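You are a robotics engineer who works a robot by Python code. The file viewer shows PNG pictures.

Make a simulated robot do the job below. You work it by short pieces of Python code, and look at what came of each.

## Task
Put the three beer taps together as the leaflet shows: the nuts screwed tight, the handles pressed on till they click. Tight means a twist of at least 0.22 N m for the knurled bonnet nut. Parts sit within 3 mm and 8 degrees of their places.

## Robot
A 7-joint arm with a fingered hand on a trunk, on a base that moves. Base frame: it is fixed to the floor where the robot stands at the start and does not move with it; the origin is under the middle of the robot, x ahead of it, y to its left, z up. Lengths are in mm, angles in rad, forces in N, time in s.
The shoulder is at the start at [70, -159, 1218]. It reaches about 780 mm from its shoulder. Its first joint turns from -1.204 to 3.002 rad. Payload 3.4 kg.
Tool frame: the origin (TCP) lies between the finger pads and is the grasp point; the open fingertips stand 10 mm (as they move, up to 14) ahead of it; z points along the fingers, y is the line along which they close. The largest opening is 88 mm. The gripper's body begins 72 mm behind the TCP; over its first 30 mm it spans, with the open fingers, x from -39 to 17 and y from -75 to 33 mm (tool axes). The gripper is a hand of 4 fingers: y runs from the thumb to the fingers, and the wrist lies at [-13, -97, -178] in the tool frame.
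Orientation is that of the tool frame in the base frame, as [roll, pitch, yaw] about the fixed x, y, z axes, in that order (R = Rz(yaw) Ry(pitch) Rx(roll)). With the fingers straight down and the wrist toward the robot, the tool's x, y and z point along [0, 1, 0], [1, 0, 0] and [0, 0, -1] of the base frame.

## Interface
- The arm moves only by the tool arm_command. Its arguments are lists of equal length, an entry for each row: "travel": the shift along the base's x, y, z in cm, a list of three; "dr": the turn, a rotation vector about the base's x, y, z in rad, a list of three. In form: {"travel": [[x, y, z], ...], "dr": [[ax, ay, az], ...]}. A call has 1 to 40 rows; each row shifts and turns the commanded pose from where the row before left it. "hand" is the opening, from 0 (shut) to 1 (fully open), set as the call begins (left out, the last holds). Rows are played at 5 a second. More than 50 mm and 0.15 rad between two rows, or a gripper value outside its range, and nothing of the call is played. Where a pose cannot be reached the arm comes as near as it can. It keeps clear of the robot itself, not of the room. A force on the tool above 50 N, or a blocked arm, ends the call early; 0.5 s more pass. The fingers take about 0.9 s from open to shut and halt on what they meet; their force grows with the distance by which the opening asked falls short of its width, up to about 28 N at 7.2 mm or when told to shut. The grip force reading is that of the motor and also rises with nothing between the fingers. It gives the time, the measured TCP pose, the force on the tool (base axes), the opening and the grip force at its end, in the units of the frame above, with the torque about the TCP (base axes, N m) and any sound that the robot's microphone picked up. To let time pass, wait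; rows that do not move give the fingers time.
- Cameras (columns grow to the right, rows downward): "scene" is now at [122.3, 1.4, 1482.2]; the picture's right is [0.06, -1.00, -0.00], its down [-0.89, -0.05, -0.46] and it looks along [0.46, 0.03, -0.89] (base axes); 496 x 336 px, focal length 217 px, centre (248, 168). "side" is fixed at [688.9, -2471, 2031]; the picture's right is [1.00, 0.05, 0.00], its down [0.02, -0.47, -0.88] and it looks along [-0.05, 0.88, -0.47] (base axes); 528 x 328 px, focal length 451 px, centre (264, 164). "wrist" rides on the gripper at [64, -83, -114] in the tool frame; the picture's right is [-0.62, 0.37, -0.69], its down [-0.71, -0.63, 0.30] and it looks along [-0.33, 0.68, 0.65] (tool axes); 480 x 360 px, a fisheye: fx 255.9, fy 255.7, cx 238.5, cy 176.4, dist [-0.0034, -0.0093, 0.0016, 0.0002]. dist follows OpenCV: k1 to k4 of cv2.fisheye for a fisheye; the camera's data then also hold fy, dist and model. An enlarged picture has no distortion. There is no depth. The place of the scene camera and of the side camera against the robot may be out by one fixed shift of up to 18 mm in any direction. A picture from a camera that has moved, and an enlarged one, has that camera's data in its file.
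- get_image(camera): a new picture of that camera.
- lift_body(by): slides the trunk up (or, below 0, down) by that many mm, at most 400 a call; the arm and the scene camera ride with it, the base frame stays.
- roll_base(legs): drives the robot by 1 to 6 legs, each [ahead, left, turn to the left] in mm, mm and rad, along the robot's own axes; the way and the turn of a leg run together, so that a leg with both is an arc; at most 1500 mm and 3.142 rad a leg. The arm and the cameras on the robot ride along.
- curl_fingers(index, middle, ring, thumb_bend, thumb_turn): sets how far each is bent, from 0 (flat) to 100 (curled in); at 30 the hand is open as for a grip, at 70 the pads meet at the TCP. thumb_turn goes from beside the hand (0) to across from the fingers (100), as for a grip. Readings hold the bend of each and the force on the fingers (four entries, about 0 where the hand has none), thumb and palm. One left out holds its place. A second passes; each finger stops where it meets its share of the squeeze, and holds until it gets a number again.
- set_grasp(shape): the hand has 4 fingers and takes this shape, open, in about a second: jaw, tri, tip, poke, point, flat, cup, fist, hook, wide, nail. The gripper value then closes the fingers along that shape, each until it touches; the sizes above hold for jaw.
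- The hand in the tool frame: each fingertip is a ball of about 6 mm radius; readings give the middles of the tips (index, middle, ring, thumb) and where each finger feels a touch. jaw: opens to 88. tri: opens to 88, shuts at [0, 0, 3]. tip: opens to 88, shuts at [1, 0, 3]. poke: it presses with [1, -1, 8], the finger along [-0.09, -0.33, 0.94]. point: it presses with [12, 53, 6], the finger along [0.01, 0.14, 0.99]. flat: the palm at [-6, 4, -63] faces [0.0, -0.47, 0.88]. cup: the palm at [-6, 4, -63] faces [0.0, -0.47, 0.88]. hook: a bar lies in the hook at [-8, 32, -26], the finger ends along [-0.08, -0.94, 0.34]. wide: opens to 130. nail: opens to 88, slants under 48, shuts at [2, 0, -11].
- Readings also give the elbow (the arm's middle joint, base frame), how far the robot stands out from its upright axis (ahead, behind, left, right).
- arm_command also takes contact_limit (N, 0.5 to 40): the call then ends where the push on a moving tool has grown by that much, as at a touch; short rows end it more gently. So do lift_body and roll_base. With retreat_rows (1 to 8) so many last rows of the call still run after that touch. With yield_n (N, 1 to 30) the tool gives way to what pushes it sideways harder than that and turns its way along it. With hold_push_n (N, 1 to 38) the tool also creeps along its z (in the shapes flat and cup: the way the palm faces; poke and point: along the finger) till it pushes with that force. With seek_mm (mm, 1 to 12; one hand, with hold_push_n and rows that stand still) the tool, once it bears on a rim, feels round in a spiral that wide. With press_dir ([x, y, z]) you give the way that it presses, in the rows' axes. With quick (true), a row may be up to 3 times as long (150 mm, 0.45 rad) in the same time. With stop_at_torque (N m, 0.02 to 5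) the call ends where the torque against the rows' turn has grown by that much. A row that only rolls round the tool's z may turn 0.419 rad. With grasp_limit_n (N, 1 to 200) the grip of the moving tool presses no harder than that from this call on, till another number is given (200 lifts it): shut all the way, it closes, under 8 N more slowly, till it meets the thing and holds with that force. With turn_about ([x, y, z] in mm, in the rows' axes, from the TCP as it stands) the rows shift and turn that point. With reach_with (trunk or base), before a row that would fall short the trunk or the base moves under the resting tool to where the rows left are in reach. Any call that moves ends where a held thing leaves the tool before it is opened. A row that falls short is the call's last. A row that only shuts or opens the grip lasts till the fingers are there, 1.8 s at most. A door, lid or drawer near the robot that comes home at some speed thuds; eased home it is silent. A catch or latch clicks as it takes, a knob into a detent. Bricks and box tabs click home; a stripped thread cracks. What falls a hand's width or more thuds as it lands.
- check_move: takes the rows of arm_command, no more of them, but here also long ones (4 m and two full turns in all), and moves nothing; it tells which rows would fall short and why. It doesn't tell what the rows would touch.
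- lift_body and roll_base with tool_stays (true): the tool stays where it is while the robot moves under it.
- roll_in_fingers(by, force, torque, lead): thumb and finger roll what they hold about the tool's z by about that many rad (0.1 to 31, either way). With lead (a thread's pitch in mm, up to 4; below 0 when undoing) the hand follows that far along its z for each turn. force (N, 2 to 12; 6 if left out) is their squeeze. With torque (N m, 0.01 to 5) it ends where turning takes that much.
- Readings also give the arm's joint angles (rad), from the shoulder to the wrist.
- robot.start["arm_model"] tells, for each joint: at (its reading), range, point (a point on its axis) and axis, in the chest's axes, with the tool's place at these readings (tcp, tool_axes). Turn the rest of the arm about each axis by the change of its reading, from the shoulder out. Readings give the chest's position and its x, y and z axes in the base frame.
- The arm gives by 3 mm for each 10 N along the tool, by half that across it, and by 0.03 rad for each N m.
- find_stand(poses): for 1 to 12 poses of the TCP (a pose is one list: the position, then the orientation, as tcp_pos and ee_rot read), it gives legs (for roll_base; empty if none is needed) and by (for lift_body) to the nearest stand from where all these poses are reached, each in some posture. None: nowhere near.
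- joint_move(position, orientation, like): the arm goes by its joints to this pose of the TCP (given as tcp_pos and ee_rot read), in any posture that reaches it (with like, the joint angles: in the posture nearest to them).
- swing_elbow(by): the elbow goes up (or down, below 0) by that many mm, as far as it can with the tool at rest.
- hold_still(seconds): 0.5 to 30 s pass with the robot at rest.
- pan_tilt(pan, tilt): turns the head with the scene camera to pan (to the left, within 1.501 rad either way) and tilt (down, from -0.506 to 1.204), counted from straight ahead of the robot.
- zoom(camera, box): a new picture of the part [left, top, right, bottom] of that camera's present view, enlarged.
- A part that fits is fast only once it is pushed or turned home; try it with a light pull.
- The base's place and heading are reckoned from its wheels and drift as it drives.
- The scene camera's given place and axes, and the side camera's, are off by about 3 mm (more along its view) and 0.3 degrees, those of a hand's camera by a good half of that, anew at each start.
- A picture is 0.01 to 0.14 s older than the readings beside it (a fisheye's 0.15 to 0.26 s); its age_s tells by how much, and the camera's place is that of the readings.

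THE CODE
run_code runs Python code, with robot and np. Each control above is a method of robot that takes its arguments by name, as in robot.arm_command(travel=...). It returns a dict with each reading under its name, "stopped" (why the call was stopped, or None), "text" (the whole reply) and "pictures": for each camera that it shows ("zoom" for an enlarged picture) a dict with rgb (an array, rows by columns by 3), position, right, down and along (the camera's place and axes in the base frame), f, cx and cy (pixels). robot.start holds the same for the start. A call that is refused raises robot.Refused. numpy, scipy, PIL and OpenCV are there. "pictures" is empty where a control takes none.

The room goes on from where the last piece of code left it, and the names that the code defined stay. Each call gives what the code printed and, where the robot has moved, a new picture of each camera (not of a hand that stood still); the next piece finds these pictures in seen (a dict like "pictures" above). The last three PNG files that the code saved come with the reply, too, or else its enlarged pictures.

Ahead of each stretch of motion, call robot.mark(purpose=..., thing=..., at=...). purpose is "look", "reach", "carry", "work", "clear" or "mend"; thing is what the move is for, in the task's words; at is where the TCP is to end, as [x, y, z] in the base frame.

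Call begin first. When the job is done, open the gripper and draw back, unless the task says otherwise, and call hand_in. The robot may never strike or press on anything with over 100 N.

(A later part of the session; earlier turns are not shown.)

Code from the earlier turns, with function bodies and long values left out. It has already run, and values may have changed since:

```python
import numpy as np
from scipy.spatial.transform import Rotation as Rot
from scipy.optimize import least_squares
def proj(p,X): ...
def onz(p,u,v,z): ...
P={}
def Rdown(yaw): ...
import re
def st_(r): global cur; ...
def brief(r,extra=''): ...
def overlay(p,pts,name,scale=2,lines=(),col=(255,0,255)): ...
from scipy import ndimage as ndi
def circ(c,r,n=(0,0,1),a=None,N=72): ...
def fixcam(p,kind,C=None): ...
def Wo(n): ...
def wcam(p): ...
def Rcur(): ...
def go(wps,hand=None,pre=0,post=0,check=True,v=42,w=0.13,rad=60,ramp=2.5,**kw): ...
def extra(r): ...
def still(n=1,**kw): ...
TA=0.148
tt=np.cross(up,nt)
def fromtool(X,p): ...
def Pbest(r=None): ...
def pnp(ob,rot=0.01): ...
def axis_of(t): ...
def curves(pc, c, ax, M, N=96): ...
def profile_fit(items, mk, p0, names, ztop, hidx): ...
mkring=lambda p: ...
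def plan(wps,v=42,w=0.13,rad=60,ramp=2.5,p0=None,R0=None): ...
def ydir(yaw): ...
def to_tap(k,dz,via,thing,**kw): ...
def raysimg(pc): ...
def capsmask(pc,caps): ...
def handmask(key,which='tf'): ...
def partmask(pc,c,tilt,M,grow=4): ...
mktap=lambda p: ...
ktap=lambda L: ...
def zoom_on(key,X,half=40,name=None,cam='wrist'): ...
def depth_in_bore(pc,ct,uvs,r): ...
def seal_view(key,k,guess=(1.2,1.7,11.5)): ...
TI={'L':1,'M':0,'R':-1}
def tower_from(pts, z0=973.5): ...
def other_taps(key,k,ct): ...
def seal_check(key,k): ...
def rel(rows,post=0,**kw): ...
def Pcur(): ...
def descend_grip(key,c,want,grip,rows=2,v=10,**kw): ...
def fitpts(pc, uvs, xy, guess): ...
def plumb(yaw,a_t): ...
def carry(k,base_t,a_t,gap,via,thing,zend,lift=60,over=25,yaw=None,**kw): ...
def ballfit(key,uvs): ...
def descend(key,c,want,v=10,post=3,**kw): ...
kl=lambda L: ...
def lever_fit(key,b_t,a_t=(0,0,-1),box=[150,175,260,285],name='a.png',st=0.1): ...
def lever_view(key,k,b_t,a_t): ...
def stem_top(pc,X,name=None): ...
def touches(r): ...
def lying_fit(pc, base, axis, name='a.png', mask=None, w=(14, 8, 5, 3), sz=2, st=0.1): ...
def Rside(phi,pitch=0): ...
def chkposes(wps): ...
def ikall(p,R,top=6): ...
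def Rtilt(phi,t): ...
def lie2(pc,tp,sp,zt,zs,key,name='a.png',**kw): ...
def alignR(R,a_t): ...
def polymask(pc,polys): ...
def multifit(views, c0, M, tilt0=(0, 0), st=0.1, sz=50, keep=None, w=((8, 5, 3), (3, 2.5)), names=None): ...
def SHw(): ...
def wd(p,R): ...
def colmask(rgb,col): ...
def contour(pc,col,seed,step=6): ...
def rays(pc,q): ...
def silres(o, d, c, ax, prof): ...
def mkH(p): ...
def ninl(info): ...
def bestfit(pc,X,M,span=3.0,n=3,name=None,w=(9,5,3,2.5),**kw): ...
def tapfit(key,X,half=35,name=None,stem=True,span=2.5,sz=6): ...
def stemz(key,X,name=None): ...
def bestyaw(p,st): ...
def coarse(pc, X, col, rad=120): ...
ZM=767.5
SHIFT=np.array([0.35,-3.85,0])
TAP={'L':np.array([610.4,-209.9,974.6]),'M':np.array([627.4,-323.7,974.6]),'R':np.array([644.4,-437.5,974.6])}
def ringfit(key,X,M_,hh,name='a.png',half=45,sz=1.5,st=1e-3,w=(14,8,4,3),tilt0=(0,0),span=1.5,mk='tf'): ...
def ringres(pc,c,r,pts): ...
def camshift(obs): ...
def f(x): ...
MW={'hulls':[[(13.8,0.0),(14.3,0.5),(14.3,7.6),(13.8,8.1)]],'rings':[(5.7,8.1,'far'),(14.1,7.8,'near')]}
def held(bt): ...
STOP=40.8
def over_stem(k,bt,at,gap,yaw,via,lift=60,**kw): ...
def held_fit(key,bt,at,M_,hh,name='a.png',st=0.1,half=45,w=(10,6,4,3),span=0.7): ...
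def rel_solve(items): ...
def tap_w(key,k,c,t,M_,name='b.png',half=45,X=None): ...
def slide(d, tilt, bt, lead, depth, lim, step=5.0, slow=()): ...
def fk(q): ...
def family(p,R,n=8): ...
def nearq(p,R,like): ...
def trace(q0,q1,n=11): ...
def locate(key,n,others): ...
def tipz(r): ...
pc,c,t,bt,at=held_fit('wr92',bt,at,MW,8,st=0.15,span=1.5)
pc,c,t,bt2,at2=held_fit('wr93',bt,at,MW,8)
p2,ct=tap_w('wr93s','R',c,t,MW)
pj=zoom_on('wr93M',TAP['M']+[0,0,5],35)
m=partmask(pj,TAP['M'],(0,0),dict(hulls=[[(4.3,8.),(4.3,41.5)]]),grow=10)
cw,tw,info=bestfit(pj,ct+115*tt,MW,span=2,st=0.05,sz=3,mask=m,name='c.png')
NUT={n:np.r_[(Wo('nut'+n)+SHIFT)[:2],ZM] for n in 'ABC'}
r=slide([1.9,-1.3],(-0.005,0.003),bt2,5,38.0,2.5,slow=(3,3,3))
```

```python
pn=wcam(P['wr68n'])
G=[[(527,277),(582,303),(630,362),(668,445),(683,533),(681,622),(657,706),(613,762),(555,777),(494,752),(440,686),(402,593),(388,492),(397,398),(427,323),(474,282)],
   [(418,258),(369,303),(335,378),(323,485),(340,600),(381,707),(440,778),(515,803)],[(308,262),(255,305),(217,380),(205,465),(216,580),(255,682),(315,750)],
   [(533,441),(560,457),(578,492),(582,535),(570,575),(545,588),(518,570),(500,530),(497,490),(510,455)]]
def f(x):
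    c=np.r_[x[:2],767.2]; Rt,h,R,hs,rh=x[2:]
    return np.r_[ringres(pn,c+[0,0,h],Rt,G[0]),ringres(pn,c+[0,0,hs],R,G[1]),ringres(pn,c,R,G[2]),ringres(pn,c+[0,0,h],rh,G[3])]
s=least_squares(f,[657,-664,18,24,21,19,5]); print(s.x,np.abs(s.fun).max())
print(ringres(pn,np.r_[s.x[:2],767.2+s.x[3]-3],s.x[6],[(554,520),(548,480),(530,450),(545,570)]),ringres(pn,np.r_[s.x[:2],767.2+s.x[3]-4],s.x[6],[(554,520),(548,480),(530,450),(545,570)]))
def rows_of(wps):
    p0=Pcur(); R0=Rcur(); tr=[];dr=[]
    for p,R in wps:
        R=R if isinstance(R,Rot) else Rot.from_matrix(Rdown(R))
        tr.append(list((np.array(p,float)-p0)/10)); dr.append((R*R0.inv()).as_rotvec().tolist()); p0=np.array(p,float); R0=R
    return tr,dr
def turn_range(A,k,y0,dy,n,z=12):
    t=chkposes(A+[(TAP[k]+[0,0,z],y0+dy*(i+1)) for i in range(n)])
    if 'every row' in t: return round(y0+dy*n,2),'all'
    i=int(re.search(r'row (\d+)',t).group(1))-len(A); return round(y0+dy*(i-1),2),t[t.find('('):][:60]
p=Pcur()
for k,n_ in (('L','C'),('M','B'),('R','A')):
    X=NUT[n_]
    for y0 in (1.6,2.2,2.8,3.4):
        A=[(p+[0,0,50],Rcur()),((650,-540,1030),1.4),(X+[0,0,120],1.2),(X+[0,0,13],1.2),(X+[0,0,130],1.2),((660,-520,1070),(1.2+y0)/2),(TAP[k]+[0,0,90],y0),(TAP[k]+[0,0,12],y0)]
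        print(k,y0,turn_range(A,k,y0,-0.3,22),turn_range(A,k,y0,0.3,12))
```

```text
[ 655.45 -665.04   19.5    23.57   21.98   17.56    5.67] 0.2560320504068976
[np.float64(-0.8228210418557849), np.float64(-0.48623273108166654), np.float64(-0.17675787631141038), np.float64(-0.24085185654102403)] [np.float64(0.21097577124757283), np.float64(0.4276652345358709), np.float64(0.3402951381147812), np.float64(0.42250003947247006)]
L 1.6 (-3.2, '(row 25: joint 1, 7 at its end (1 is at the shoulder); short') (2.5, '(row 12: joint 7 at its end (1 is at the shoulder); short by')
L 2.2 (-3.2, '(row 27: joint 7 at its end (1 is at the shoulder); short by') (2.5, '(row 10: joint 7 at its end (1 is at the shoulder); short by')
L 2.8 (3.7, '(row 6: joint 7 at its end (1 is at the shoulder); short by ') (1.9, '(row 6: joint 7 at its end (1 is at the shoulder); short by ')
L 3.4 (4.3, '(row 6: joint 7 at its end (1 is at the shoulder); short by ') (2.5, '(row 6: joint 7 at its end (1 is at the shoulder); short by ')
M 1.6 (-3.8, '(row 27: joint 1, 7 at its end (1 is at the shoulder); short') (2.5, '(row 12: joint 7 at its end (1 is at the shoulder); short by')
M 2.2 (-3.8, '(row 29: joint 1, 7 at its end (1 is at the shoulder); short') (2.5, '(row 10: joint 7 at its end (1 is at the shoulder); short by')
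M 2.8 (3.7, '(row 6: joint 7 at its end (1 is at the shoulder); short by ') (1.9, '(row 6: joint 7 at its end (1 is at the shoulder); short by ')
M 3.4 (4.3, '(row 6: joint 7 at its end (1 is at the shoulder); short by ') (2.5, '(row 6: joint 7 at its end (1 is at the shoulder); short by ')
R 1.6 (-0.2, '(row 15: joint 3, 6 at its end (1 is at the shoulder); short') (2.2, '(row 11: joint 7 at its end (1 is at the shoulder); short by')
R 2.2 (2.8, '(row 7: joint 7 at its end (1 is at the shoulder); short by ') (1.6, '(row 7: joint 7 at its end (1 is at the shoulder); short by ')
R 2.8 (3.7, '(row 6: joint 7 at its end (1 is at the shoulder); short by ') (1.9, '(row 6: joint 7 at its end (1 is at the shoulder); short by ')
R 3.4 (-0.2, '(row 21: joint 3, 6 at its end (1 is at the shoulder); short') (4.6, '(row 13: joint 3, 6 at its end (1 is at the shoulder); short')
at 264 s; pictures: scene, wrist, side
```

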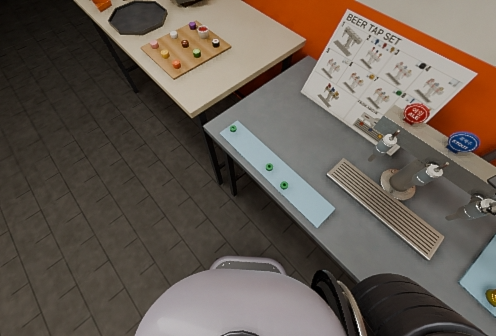

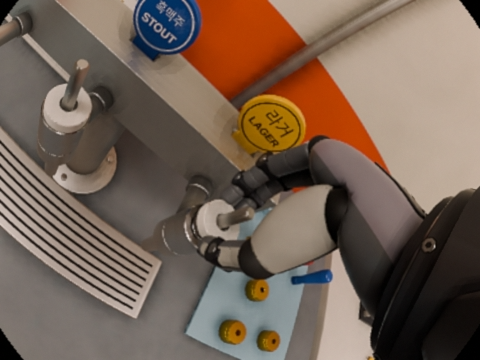

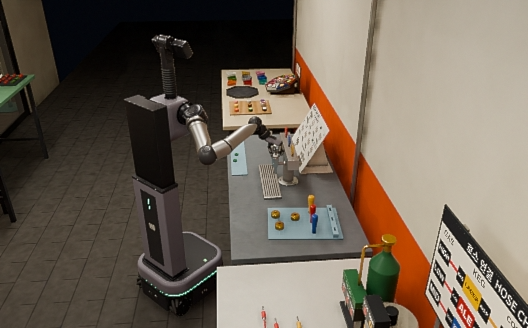

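```python
MN={'hulls':[[(21.7,0.0),(21.7,17.6),(19.3,23.6)]],'rings':[(5.6,23.6,'all'),(19.3,23.6,'near')]}
for n in 'ABC':
    pj=wcam(P['wr93n'+n]); c_,_,info=bestfit(pj,NUT[n],MN,span=3,st=1e-3,sz=0.05); print(n,c_,c_-NUT[n],info); NUT[n]=c_-[1.5,-1.3,0]
X=NUT['C']; p=Pcur(); yw=0.8
A=[(p+[0,0,52],Rcur()),((665,-550,1025),1.3),(X+[-15,8,150],yw),(X+[0,0,46],yw)]
print(chkposes(A+[(X+[0,0,15],yw),(X+[-5,0,130],yw),((660,-520,1070),1.4),(TAP['L']+[0,0,95],2.1),(TAP['L']+[0,0,12],2.1)]))
robot.mark(purpose='clear',thing='white washer',at=(p+[0,0,50]).round().tolist())
r=still(1,hand=0.65)
robot.mark(purpose='reach',thing='bonnet nut',at=(X+[0,0,15]).round().tolist())
r=go(A,post=3,rad=50); print(r['joint angles'],r['elbow'],tipz(r),r['shape'])
pc,c,t=ringfit('wr95',X,MN,24,sz=3,span=2.2,half=55)
```

```text
A [ 658.06 -666.46  767.49] [ 2.17 -1.86 -0.01] inl 145/268 rms 0.41 scale 1.0000
B [ 680.1  -758.44  767.49] [ 2.42 -2.07 -0.01] inl 156/268 rms 0.40 scale 1.0000
C [ 752.8  -680.51  767.49] [ 2.49 -1.53 -0.01] inl 154/266 rms 0.43 scale 1.0000
every row is in reach
 t=265.3 tcp [ 646.3 -441.   990.3] rot [3.112, -0.03, 1.595] F [0.1 0.3 0. ] T [ 0.01 -0.02  0.02] open 56.6 ff 0.0 stopped: None
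   >> mean force: [-0.03, -0.07, -0.09]
   >> joints allow a turn about the tool's z of: [1.92, -0.524]
rows 16 t=268.6 tcp [ 752.2 -680.   812.4] rot [3.139, -0.001, 0.805] F [-0.5 -0.1  0.1] T [ 0.    0.   -0.01] open 56.8 ff 0.0 stopped: None
   >> mean force: [0.01, 0.12, 0.0]
   >> joints allow a turn about the tool's z of: [0.698, -0.524]
[2.299, 2.142, 0.836, 1.141, 0.675, 0.976, -2.025] [388.6, -620.0, 1066.7] [[6.7, 33.0, 3.1], [-8.2, 35.6, 4.1], [-21.3, -6.3, -47.5], [0.3, -35.0, 3.2]] tri
wr95 [ 752.62 -681.58  766.98] tilt [0.0, -0.0] inl 146/282 rms 0.39 scale 1.0000 tool [-0.5   2.8  47.43]
at 269 s; pictures: scene, wrist, side, a.png
```

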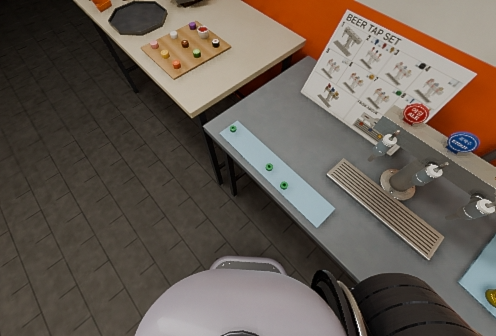

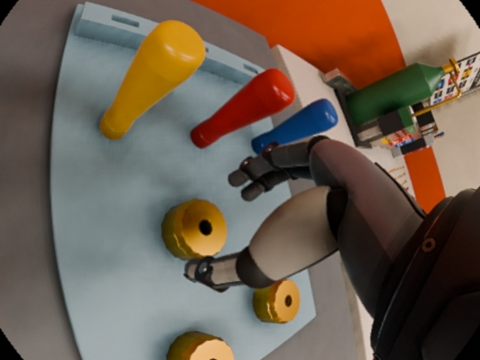

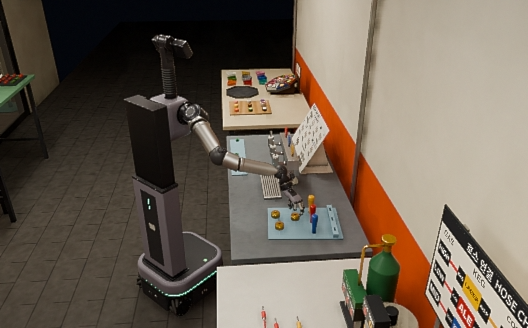

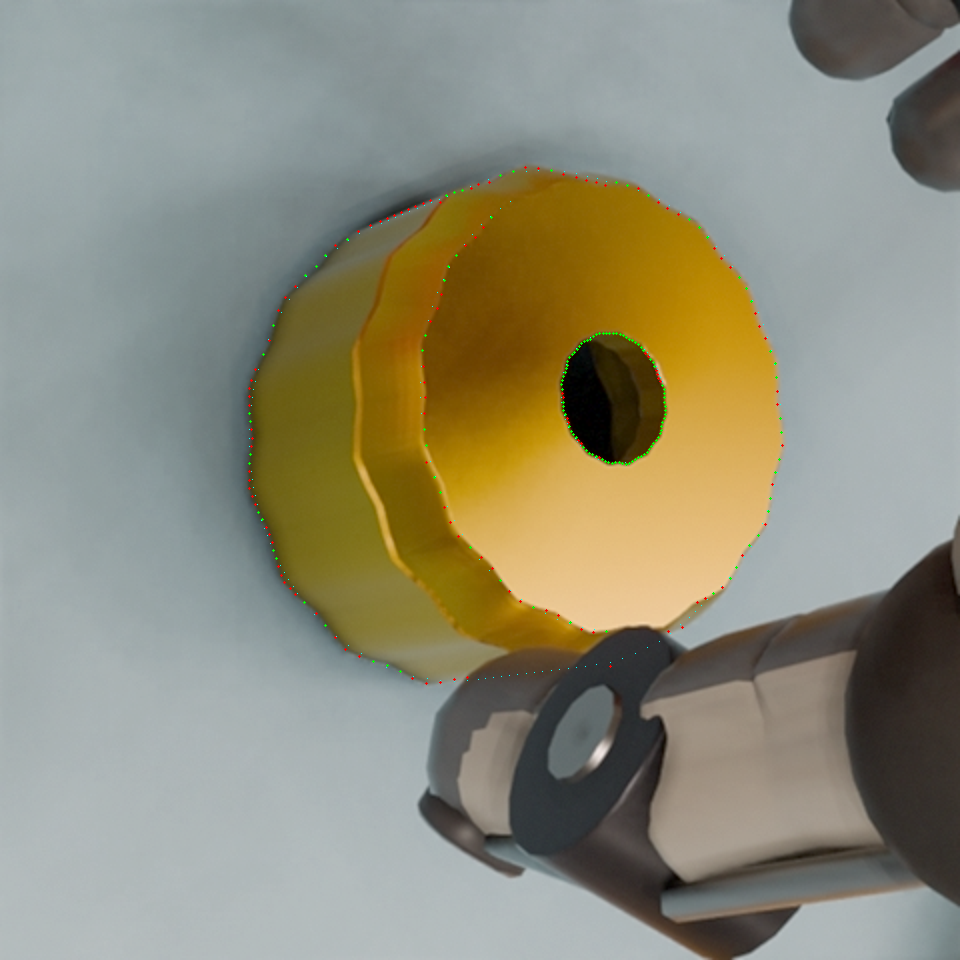

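```python
r=descend('wr95',c,(0.7,0.8,13.7),post=0,v=14)
r=still(2,hand=0,grasp_limit_n=10); print(r['finger forces'],tipz(r))
pc,c,t,bt,at=held_fit('wr96',np.array([0.7,-0.5,13.7]),np.array([0,0,-1.]),MN,24,st=0.1,span=1.5,half=60); print(bt,at)
```

```text
[  0.63  -2.25 -33.73] t=270.0 tcp [ 751.7 -682.1  779.8] rot [3.139, -0.001, 0.805] F [-0.7  0.2 -0.4] T [ 0.04 -0.02 -0.04] open 56.8 ff 0.2 stopped: None
 t=272.0 tcp [ 751.6 -682.4  779.9] rot [3.138, -0.001, 0.805] F [ 0.9 -0.2  0.5] T [0.   0.01 0.  ] open 34.2 ff 8.6 stopped: None
   >> mean force: [0.06, 0.0, 0.08]
   >> touch: [[6.1, 18.0, 3.3], [-5.8, 18.4, 4.2], -, [1.3, -22.8, 3.6]]
   >> joints allow a turn about the tool's z of: [0.698, -0.524]
[3.9, 4.1, 0.0, 0.0, 7.0, 0.1] [[6.6, 21.7, 3.0], [-7.2, 22.1, 4.0], [-21.0, -5.6, -52.9], [0.2, -27.4, 2.7]]
wr96 [ 753.83 -682.37  766.39] tilt [0.012, -0.014] inl 149/299 rms 0.36 scale 1.0000 tool [ 1.03  1.68 14.27]
[ 1.03  1.68 14.27] [-0.02  0.   -1.  ]
at 272 s; pictures: scene, wrist, side, a.png
```

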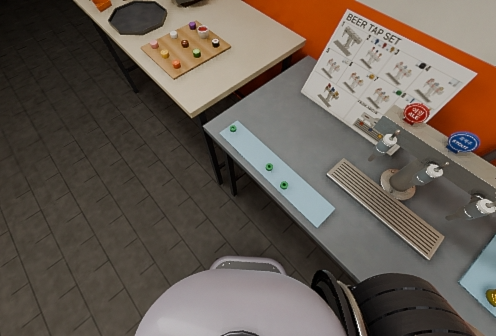

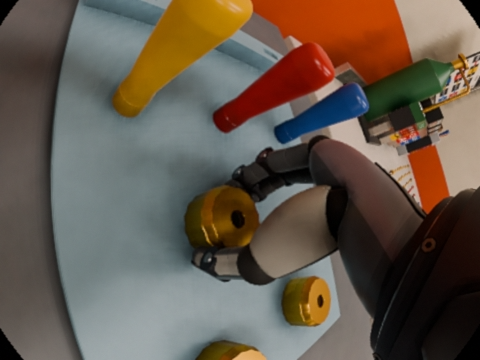

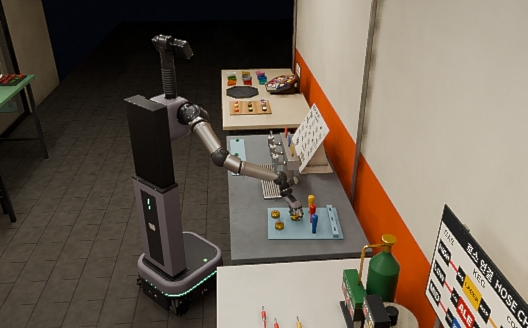

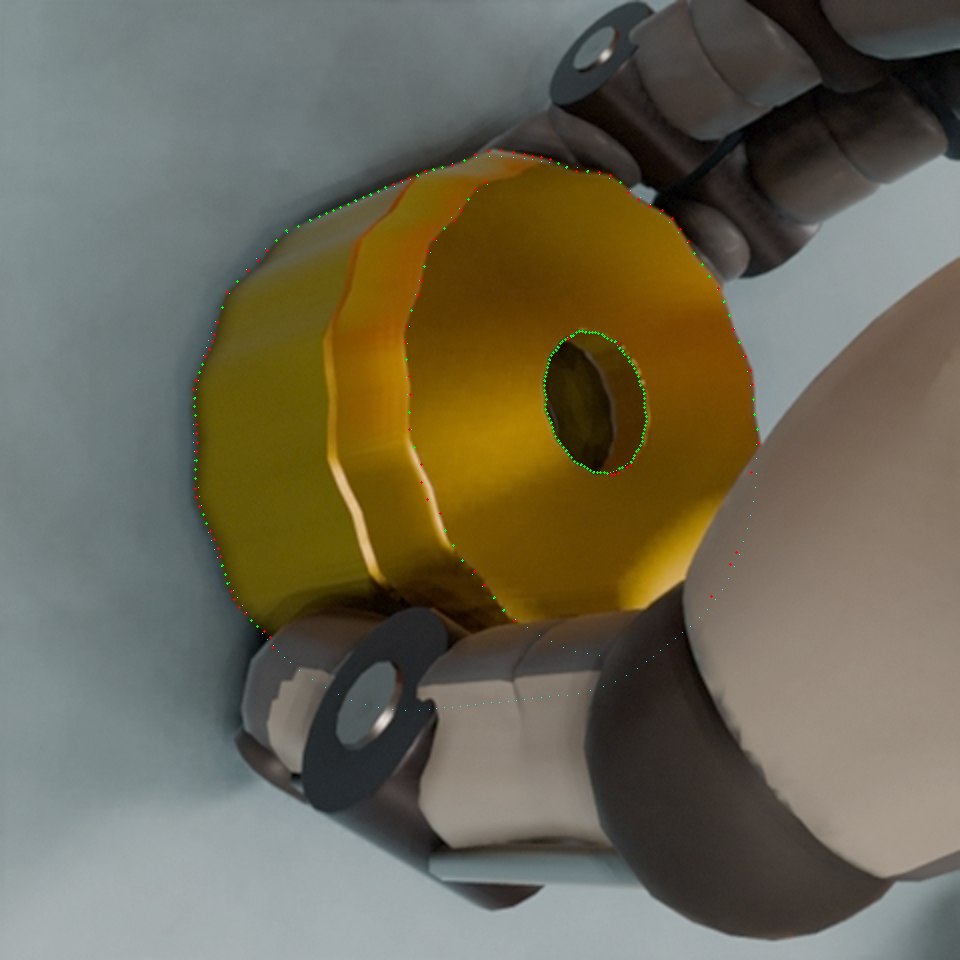

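```python
robot.mark(purpose='carry',thing='bonnet nut',at=(TAP['L']+[0,0,10]).round().tolist())
bt=np.array([1.0,0.3,14.0]); at=np.array([0,0,-1.])
r=over_stem('L',bt,at,9,2.1,[((690,-590,985),1.05),((645,-480,1065),1.4),((618,-300,1065),1.85)],lift=95,rad=70)
print(r['joint angles'],r['elbow'],r['finger forces'],tipz(r))
pc,c,t,bt2,at2=held_fit('wr97',bt,at,MN,24,half=60,span=1.5); print(bt2,at2)
p2=zoom_on('wr97s',TAP['L']+[0,0,12],45,name='b.png')
ps=zoom_on('sc97',TAP['L']+[0,0,30],26,cam='scene',name='c.png')
```

```text
rows 22 t=276.6 tcp [ 610.6 -209.6 1037.6] rot [-3.139, 0.007, 2.101] F [-0.6  0.  -1.8] T [-0.01  0.03 -0.03] open 32.9 ff 10.2 stopped: None
   >> mean force: [0.0, 0.23, -1.34]
   >> touch: [[7.1, 18.3, 2.8], [-6.0, 18.3, 3.9], -, [-0.1, -21.9, 3.2]]
   >> joints allow a turn about the tool's z of: [5.411, -0.524]
[2.002, 1.587, 1.312, 2.143, 1.126, 1.354, -2.161] [481.9, -551.6, 1170.2] [5.3, 4.5, 0.0, 0.0, 9.0, 0.0] [[7.9, 22.0, 3.1], [-7.2, 22.1, 4.0], [-21.9, -3.6, -55.6], [-0.2, -26.0, 3.2]]
wr97 [ 612.24 -208.   1024.69] tilt [0.018, 0.006] inl 145/301 rms 0.40 scale 1.0000 tool [ 1.71  1.95 14.99]
[ 1.71  1.95 14.99] [-0.03 -0.   -1.  ]
at 277 s; pictures: scene, wrist, side, a.png, b.png, c.png
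```

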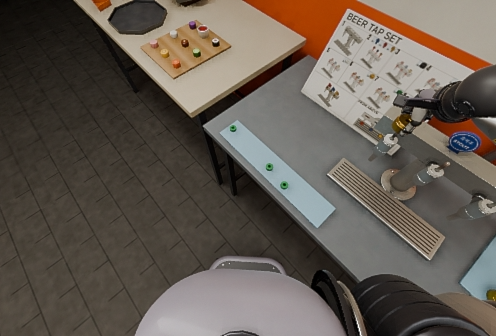

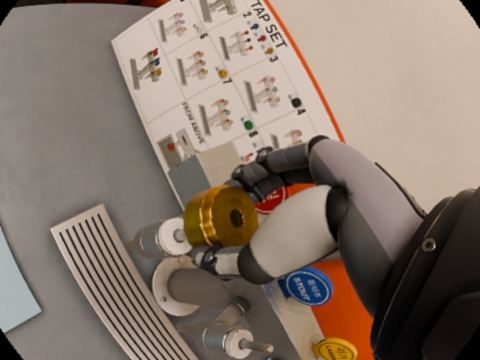

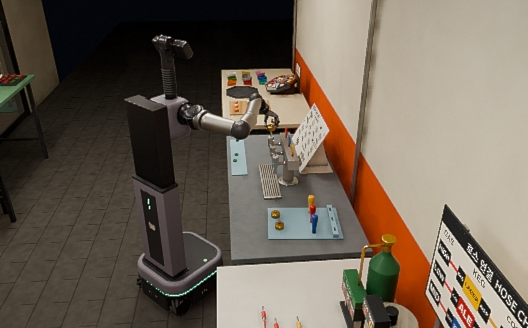

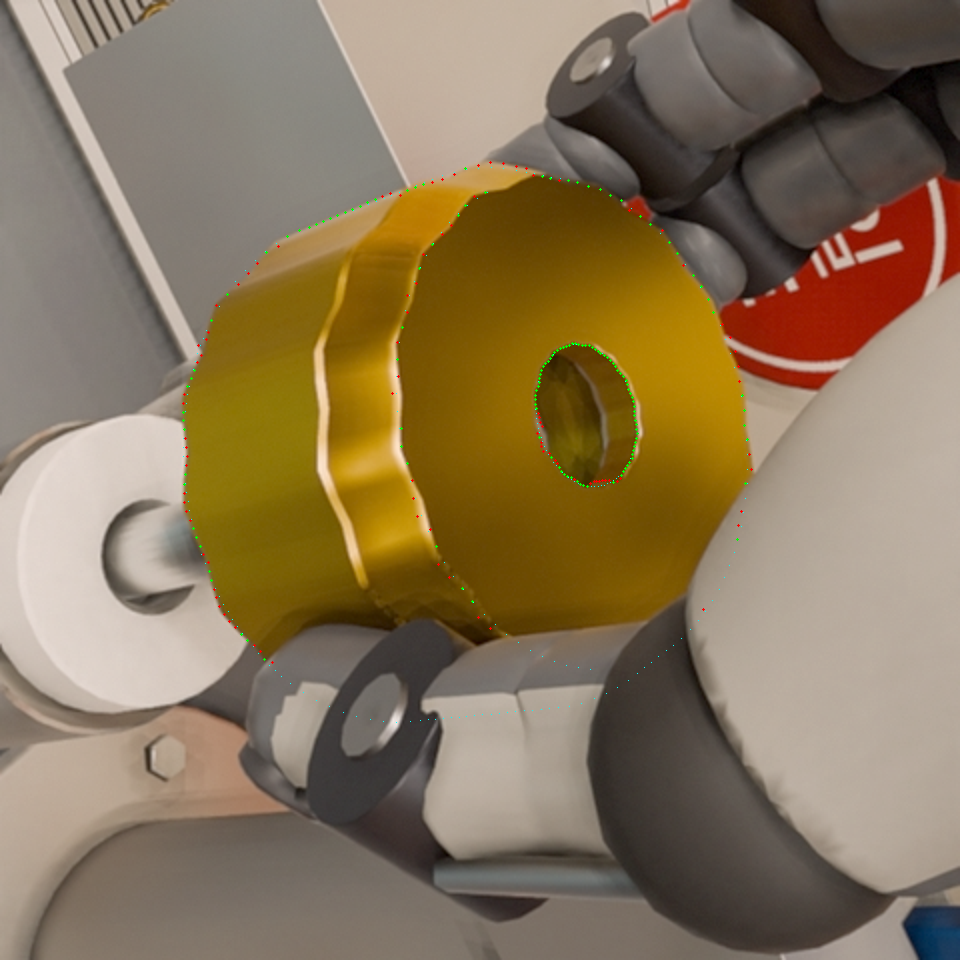

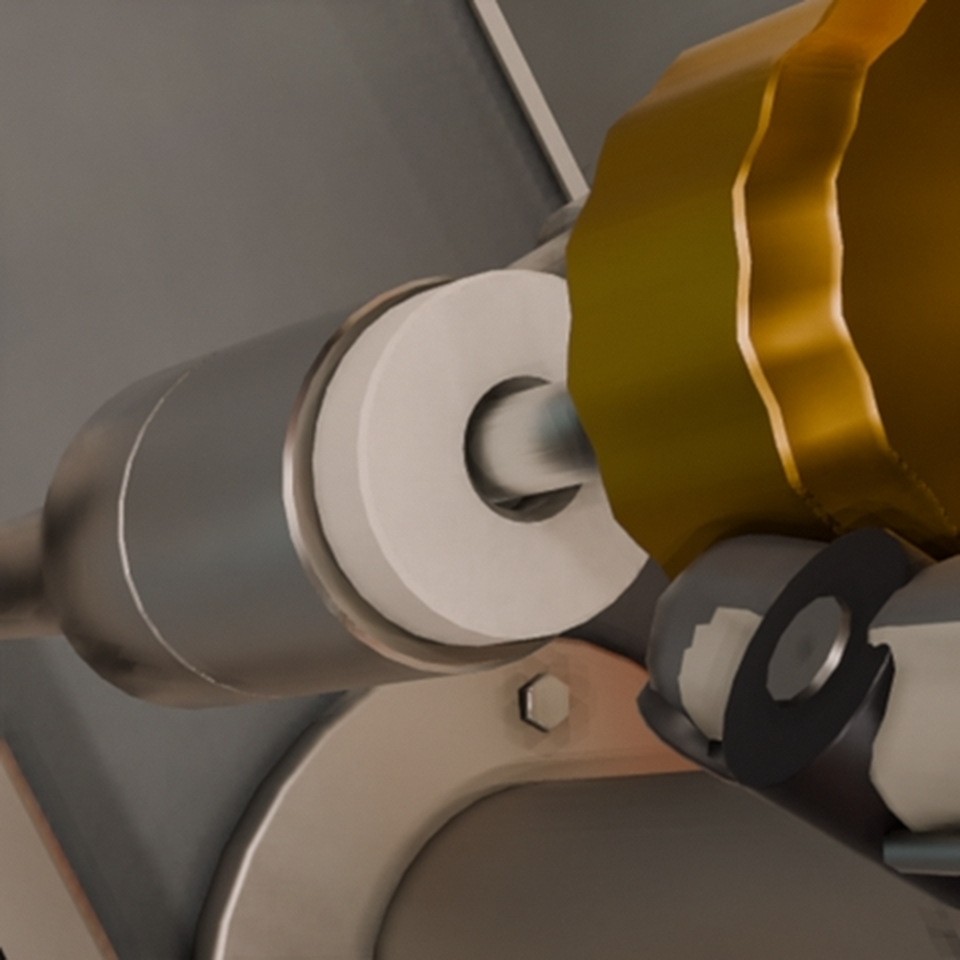

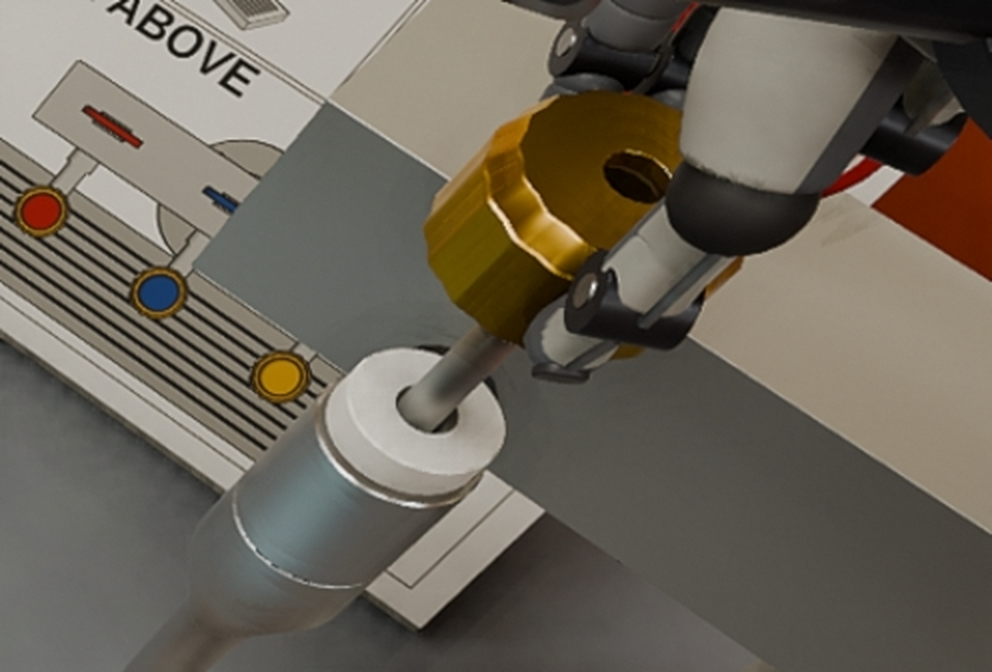

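```python
def hmask(pc,key,grow=1.0):
    ft=np.array(cur['fingertips']); T=lambda v:fromtool(v,P[key]); t=np.array([0.3,ft[3][1],2.8]); g=grow
    m1=t+[0,-6,-14]; m2=np.array([0,min(-36,t[1]-12),-36]); m3=np.array([0,-45,-80.])
    caps=[(T(t+[0,-2,3]),T(m1),7.3+g,9.5+g),(T(m1),T(m2),9.5+g,12+g),(T(m2),T(m3),12+g,20+g)]
    return capsmask(pc,caps)
STEMW=dict(hulls=[[(4.3,8.),(4.3,41.5)]])
MT3={'hulls':[[(15.95,-29.0),(15.95,-0.5)]],'rings':[(15.95,-29.6,'near')]}
def washer_in(pj,key,X,c,t,M_,sz,name=None,span=2):
    m=partmask(pj,X,(0,0),STEMW,grow=8)|hmask(pj,key)|partmask(pj,c,t,M_)
    return bestfit(pj,X,MW,span=span,st=1e-3,sz=sz,mask=m,name=name)
def both(key,k,c,t,M_,under=washer_in,names=('a.png','b.png','c.png')):
    pw=zoom_on(key+'s',TAP[k]+[0,0,12],45); cw,_,info=under(pw,key,TAP[k],c,t,M_,3,names[0]); print('wrist',cw,info,cw-c)
    items=[(cw-c,c-np.array(pw['position']),0.4,2.5)]
    ps=zoom_on('sc'+key,TAP[k]+[0,0,30],26,cam='scene')
    cs,ts,i1=bestfit(ps,c,M_,span=2,st=0.05,sz=0.05,mask=hmask(ps,key,2),name=names[1],tilt0=t)
    cws,_,i2=under(ps,key,TAP[k],cs,ts,M_,0.05,names[2]); print('scene',cs,ts.round(3).tolist(),i1,cws,i2,cws-cs)
    items.append((cws-cs,cs-np.array(ps['position']),0.4,20)); d=rel_solve(items); print('both',d); return d,ts
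d,ts=both('wr97','L',c,t,MN)
```

```text
wrist [ 610.57 -210.73  978.1 ] inl 84/195 rms 0.22 scale 1.0000 [ -1.66  -2.73 -46.59]
scene [ 608.84 -207.06 1024.68] [-0.001, 0.039] inl 101/265 rms 0.35 scale 1.0000 [ 610.2  -209.69  974.6 ] inl 75/195 rms 0.41 scale 1.0000 [  1.35  -2.63 -50.08]
both [ -0.79  -2.9  -47.95]
at 277 s; pictures: a.png, b.png, c.png
```

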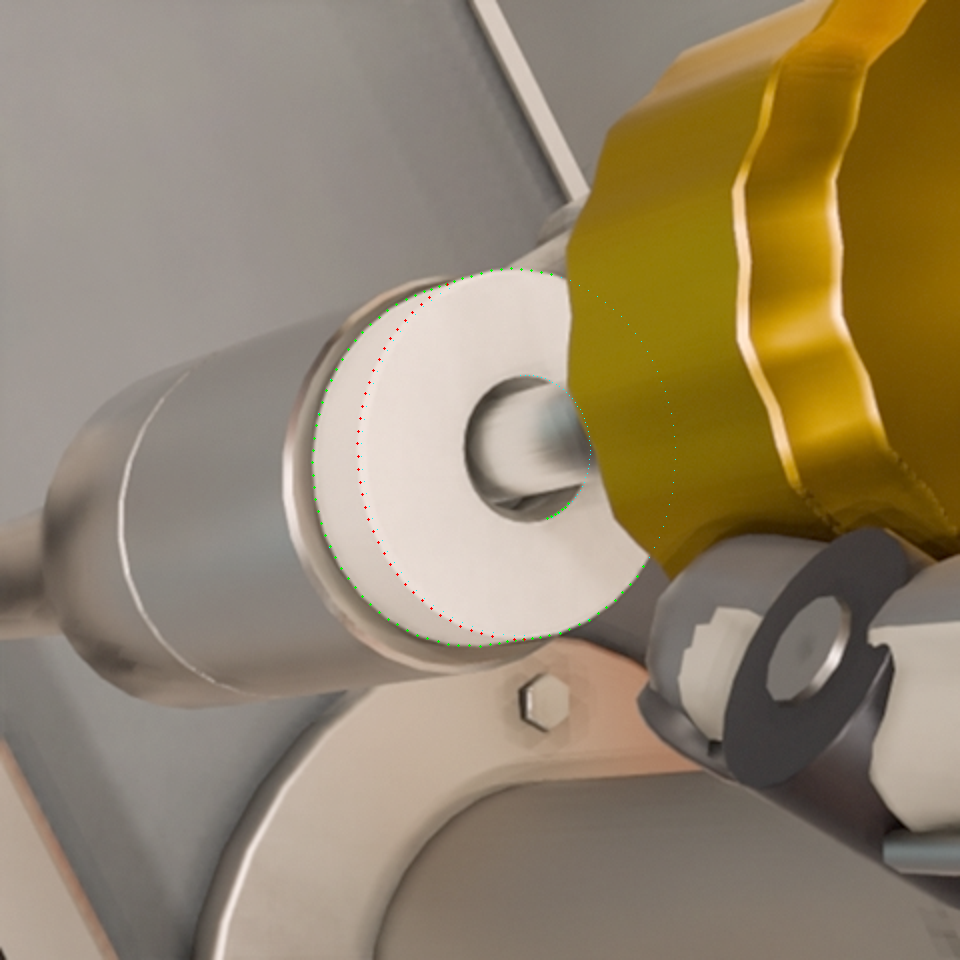

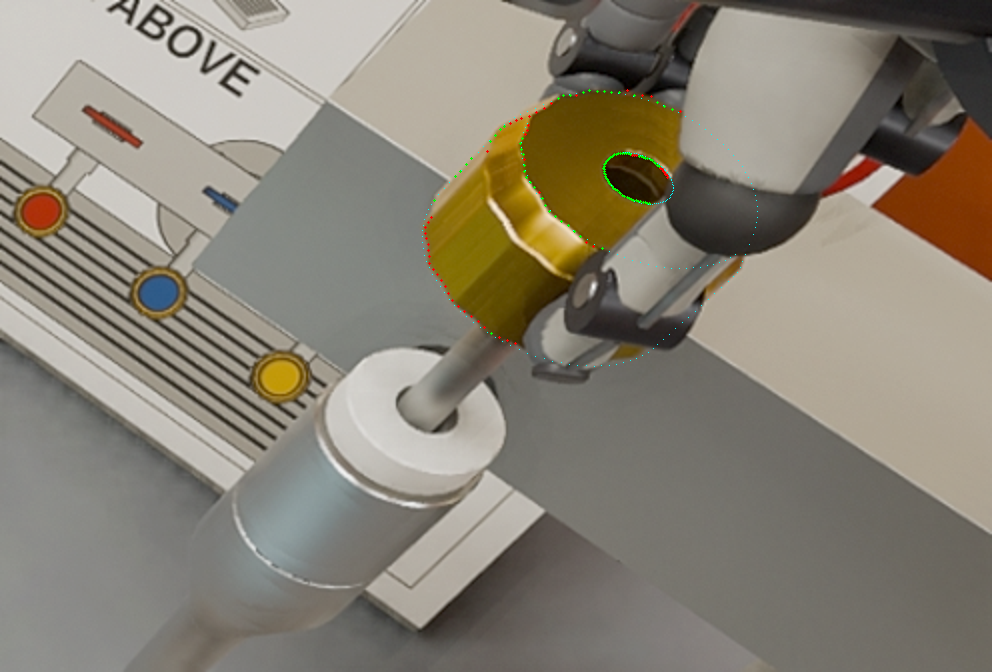

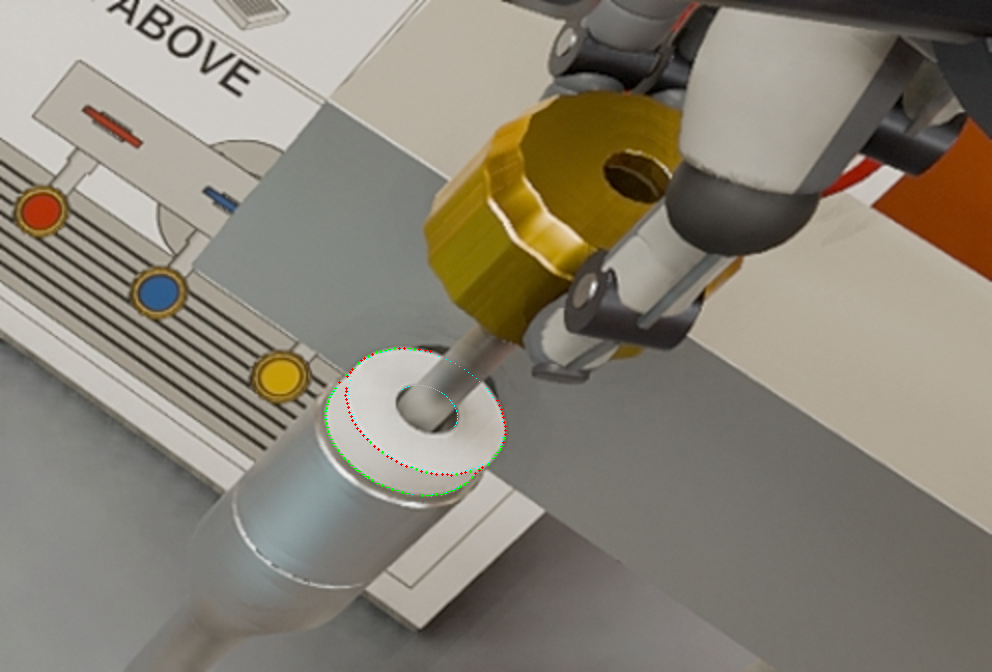

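```python
r=slide([0.8,-2.4],(0.01,0.015),bt2,10,35.0,3.0,step=5)
r=still(2)
pc,c,t,bt2,at2=held_fit('wr98',bt2,at2,MN,24,half=60,span=1); print(bt2,at2)
ps=zoom_on('sc98',TAP['L']+[0,0,15],22,cam='scene',name='c.png')
```

```text
t=278.9 tcp [ 612.6 -212.8  994.4] rot [3.139, 0.018, 2.102] F [-0.4  0.8 -1.8] T [0.03 0.01 0.01] open 33.8 ff 9.8 stopped: None
   >> touch: [[6.2, 18.4, 3.1], [-5.9, 18.2, 5.4], -, [0.1, -22.1, 2.3]]
   >> joints allow a turn about the tool's z of: [5.411, -0.524]
went down 43.2 of 45.0
 t=279.4 tcp [ 612.5 -212.9  994.3] rot [3.139, 0.018, 2.102] F [-0.7 -0.6 -0.7] T [-0.02 -0.02  0.01] open 33.8 ff 10.7 stopped: None
   >> mean force: [0.2, -0.1, -1.67]
   >> touch: [[5.9, 18.3, 3.3], [-6.7, 17.8, 4.3], -, [-0.4, -21.7, 1.3]]
   >> joints allow a turn about the tool's z of: [5.411, -0.524]
wr98 [ 611.82 -210.66  978.91] tilt [0.018, 0.003] inl 132/301 rms 0.41 scale 1.0000 tool [ 1.52  1.77 14.68]
[ 1.52  1.77 14.68] [-0.04 -0.   -1.  ]
at 279 s; pictures: scene, wrist, side, a.png, c.png
```

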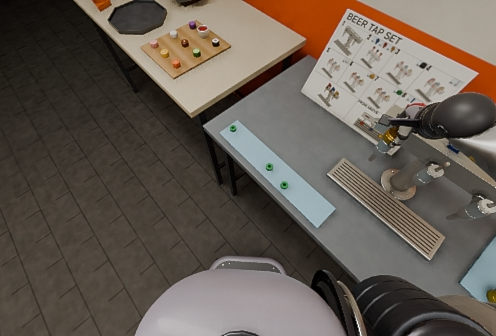

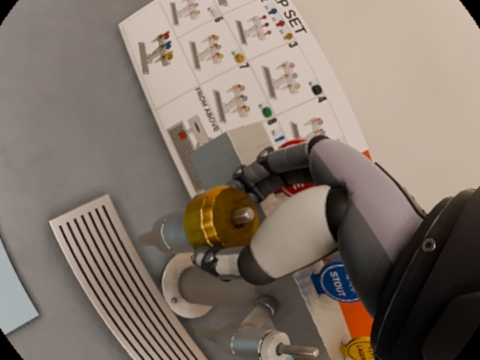

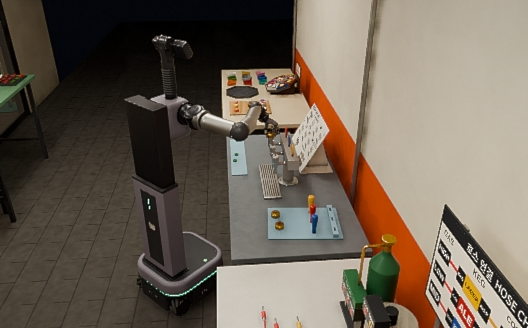

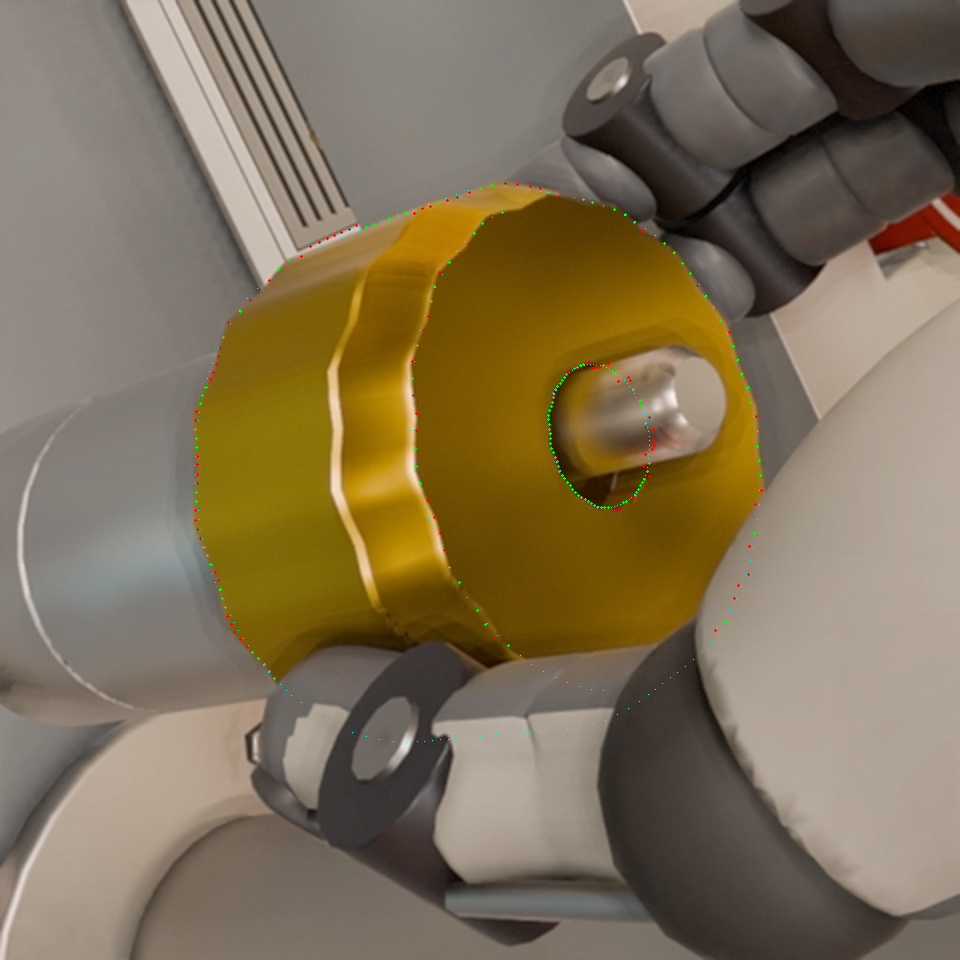

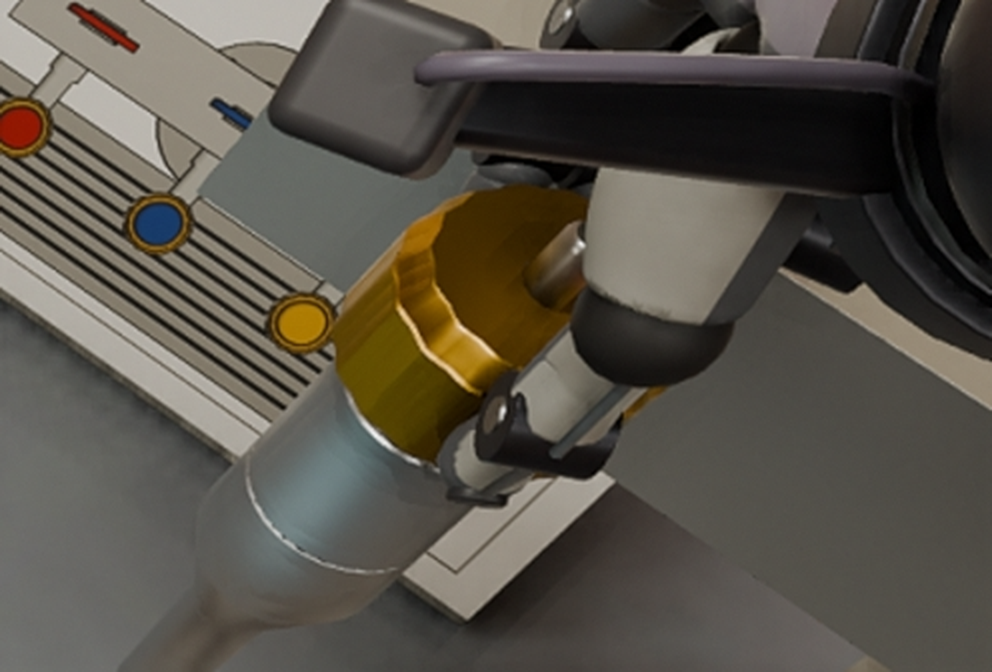

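```python
def seam_pts(pj,X,dz,r=15.95,win=14):
    # bright line round the tap's near side
    a=np.linspace(0,2*np.pi,160,endpoint=False); Y=circ(X+[0,0,dz],r,a=a); o=np.array(pj['position']); v=(o-X)[:2]; v/=np.linalg.norm(v)
    ok=((Y-X)[:,:2]@v)/r>0.3; g=ndi.gaussian_filter(pj['rgb'].astype(float).mean(2),0.8); g=g-ndi.gaussian_filter(g,3); out=[]
    for y in Y[ok]:
        q0=proj(pj,y); dq=proj(pj,y+[0,0,1])-q0; dq/=np.linalg.norm(dq); s=np.arange(-win,win,0.25); Q=q0+s[:,None]*dq
        if Q.min()<2 or Q[:,0].max()>g.shape[1]-3 or Q[:,1].max()>g.shape[0]-3: continue
        vals=ndi.map_coordinates(g,[Q[:,1],Q[:,0]],order=1); i=vals.argmax()
        if vals[i]>3: out.append(Q[i])
    return np.array(out)
for key,X in (('wr93s',np.array([646.2,-438.99,974.67])),('wr86s',np.array([627.96,-324.91,974.27])),('wr80s',np.array([609.99,-212.27,973.62]))):
    pj=wcam(P[key]); Q=seam_pts(pj,X,-29.5)
    s=least_squares(lambda z:ringres(pj,X+[0,0,z[0]],15.95,Q*2),[-29.5],loss='cauchy',f_scale=0.1); print(key,s.x,len(Q),np.median(np.abs(s.fun)))
SEAM=-29.7
```

```text
wr93s [-30.1] 58 0.02806432118362867
wr86s [-30.17] 63 0.03609826110514547
wr80s [-30.15] 56 0.039881547154172914
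at 279 s; pictures: none, as the robot has not moved
```

```python
SEAM=-30.15
def tower_by_seam(key,k,off=np.zeros(3),cam='wrist',name=None,mask=None):
    p=robot.get_image(camera=cam)['pictures'][cam]; p=fixcam(p,cam[:2]); D=[]
    for j in 'LMR':
        X=TAP[j]+off; u,v=proj(p,X+[0,0,SEAM]); H,Wd=p['rgb'].shape[:2]
        if not(25<u<Wd-25 and 20<v<H-20) or (X-p['position'])@np.array(p['along'])<20: continue
        pj=zoom_on(key+'m'+j,X+[0,0,SEAM],38 if cam=='wrist' else 16,cam=cam); Q=seam_pts(pj,X,SEAM,win=22)
        if len(Q)<15: continue
        if cam=='wrist':
            m=hmask(pj,key+'m'+j); Q=Q[~m[Q[:,1].astype(int),Q[:,0].astype(int)]]
        if len(Q)>=15: D.append((j,pj,Q,rays(pj,Q)))
    def ctr(x,j): return x[:3]+Rot.from_rotvec(x[3:]).apply([0,115*(TI[j]-TI[k]),0])
    def f(x):
        r=[]
        for j,pj,Q,(o,d) in D:
            c=ctr(x,j)+[0,0,SEAM]; Y=o+d*((c[2]-o[2])/d[:,2])[:,None]; r.append((np.linalg.norm((Y-c)[:,:2],axis=1)-15.95)/0.15)
        return np.concatenate(r+[x[3:5]/0.002,[(x[5]-TA)/0.003,(x[2]-TAP[k][2]-off[2])/1.5]])
    x=np.r_[TAP[k]+off,0,0,TA]
    for fs in (6,2,1): s=least_squares(f,x,loss='cauchy',f_scale=fs,x_scale=[1,1,1,.01,.01,.01]); x=s.x
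    i=0; inf=[]
    for j,pj,Q,_ in D: inf.append('%s %d/%d'%(j,(np.abs(s.fun[i:i+len(Q)])<1.5).sum(),len(Q))); i+=len(Q)
    if name:
        for j,pj,Q,_ in D:
            if j==k: overlay(pj,{},name,lines=[circ(x[:3]+[0,0,SEAM],15.95,N=140)])
    print('seam',x[:3],(x[3:]*1e3).round(1),inf); return x[:3]
print(TI)
ct=tower_by_seam('wr98','L',name='b.png'); print(ct-c)
st_top,info=stem_top(pc,onz(pc,700/2,397/2,ct[2]+STOP)); print(st_top-ct,info, st_top-c)
```

```text
{'L': 1, 'M': 0, 'R': -1}
seam [ 609.93 -210.58  974.6 ] [  0.   0. 148.] ['L 60/60']
[-1.89  0.08 -4.31]
[-0.85  1.04 41.53] inl 135/224 rms 0.26 scale 1.0000 [-2.74  1.12 37.22]
at 279 s; pictures: b.png
```

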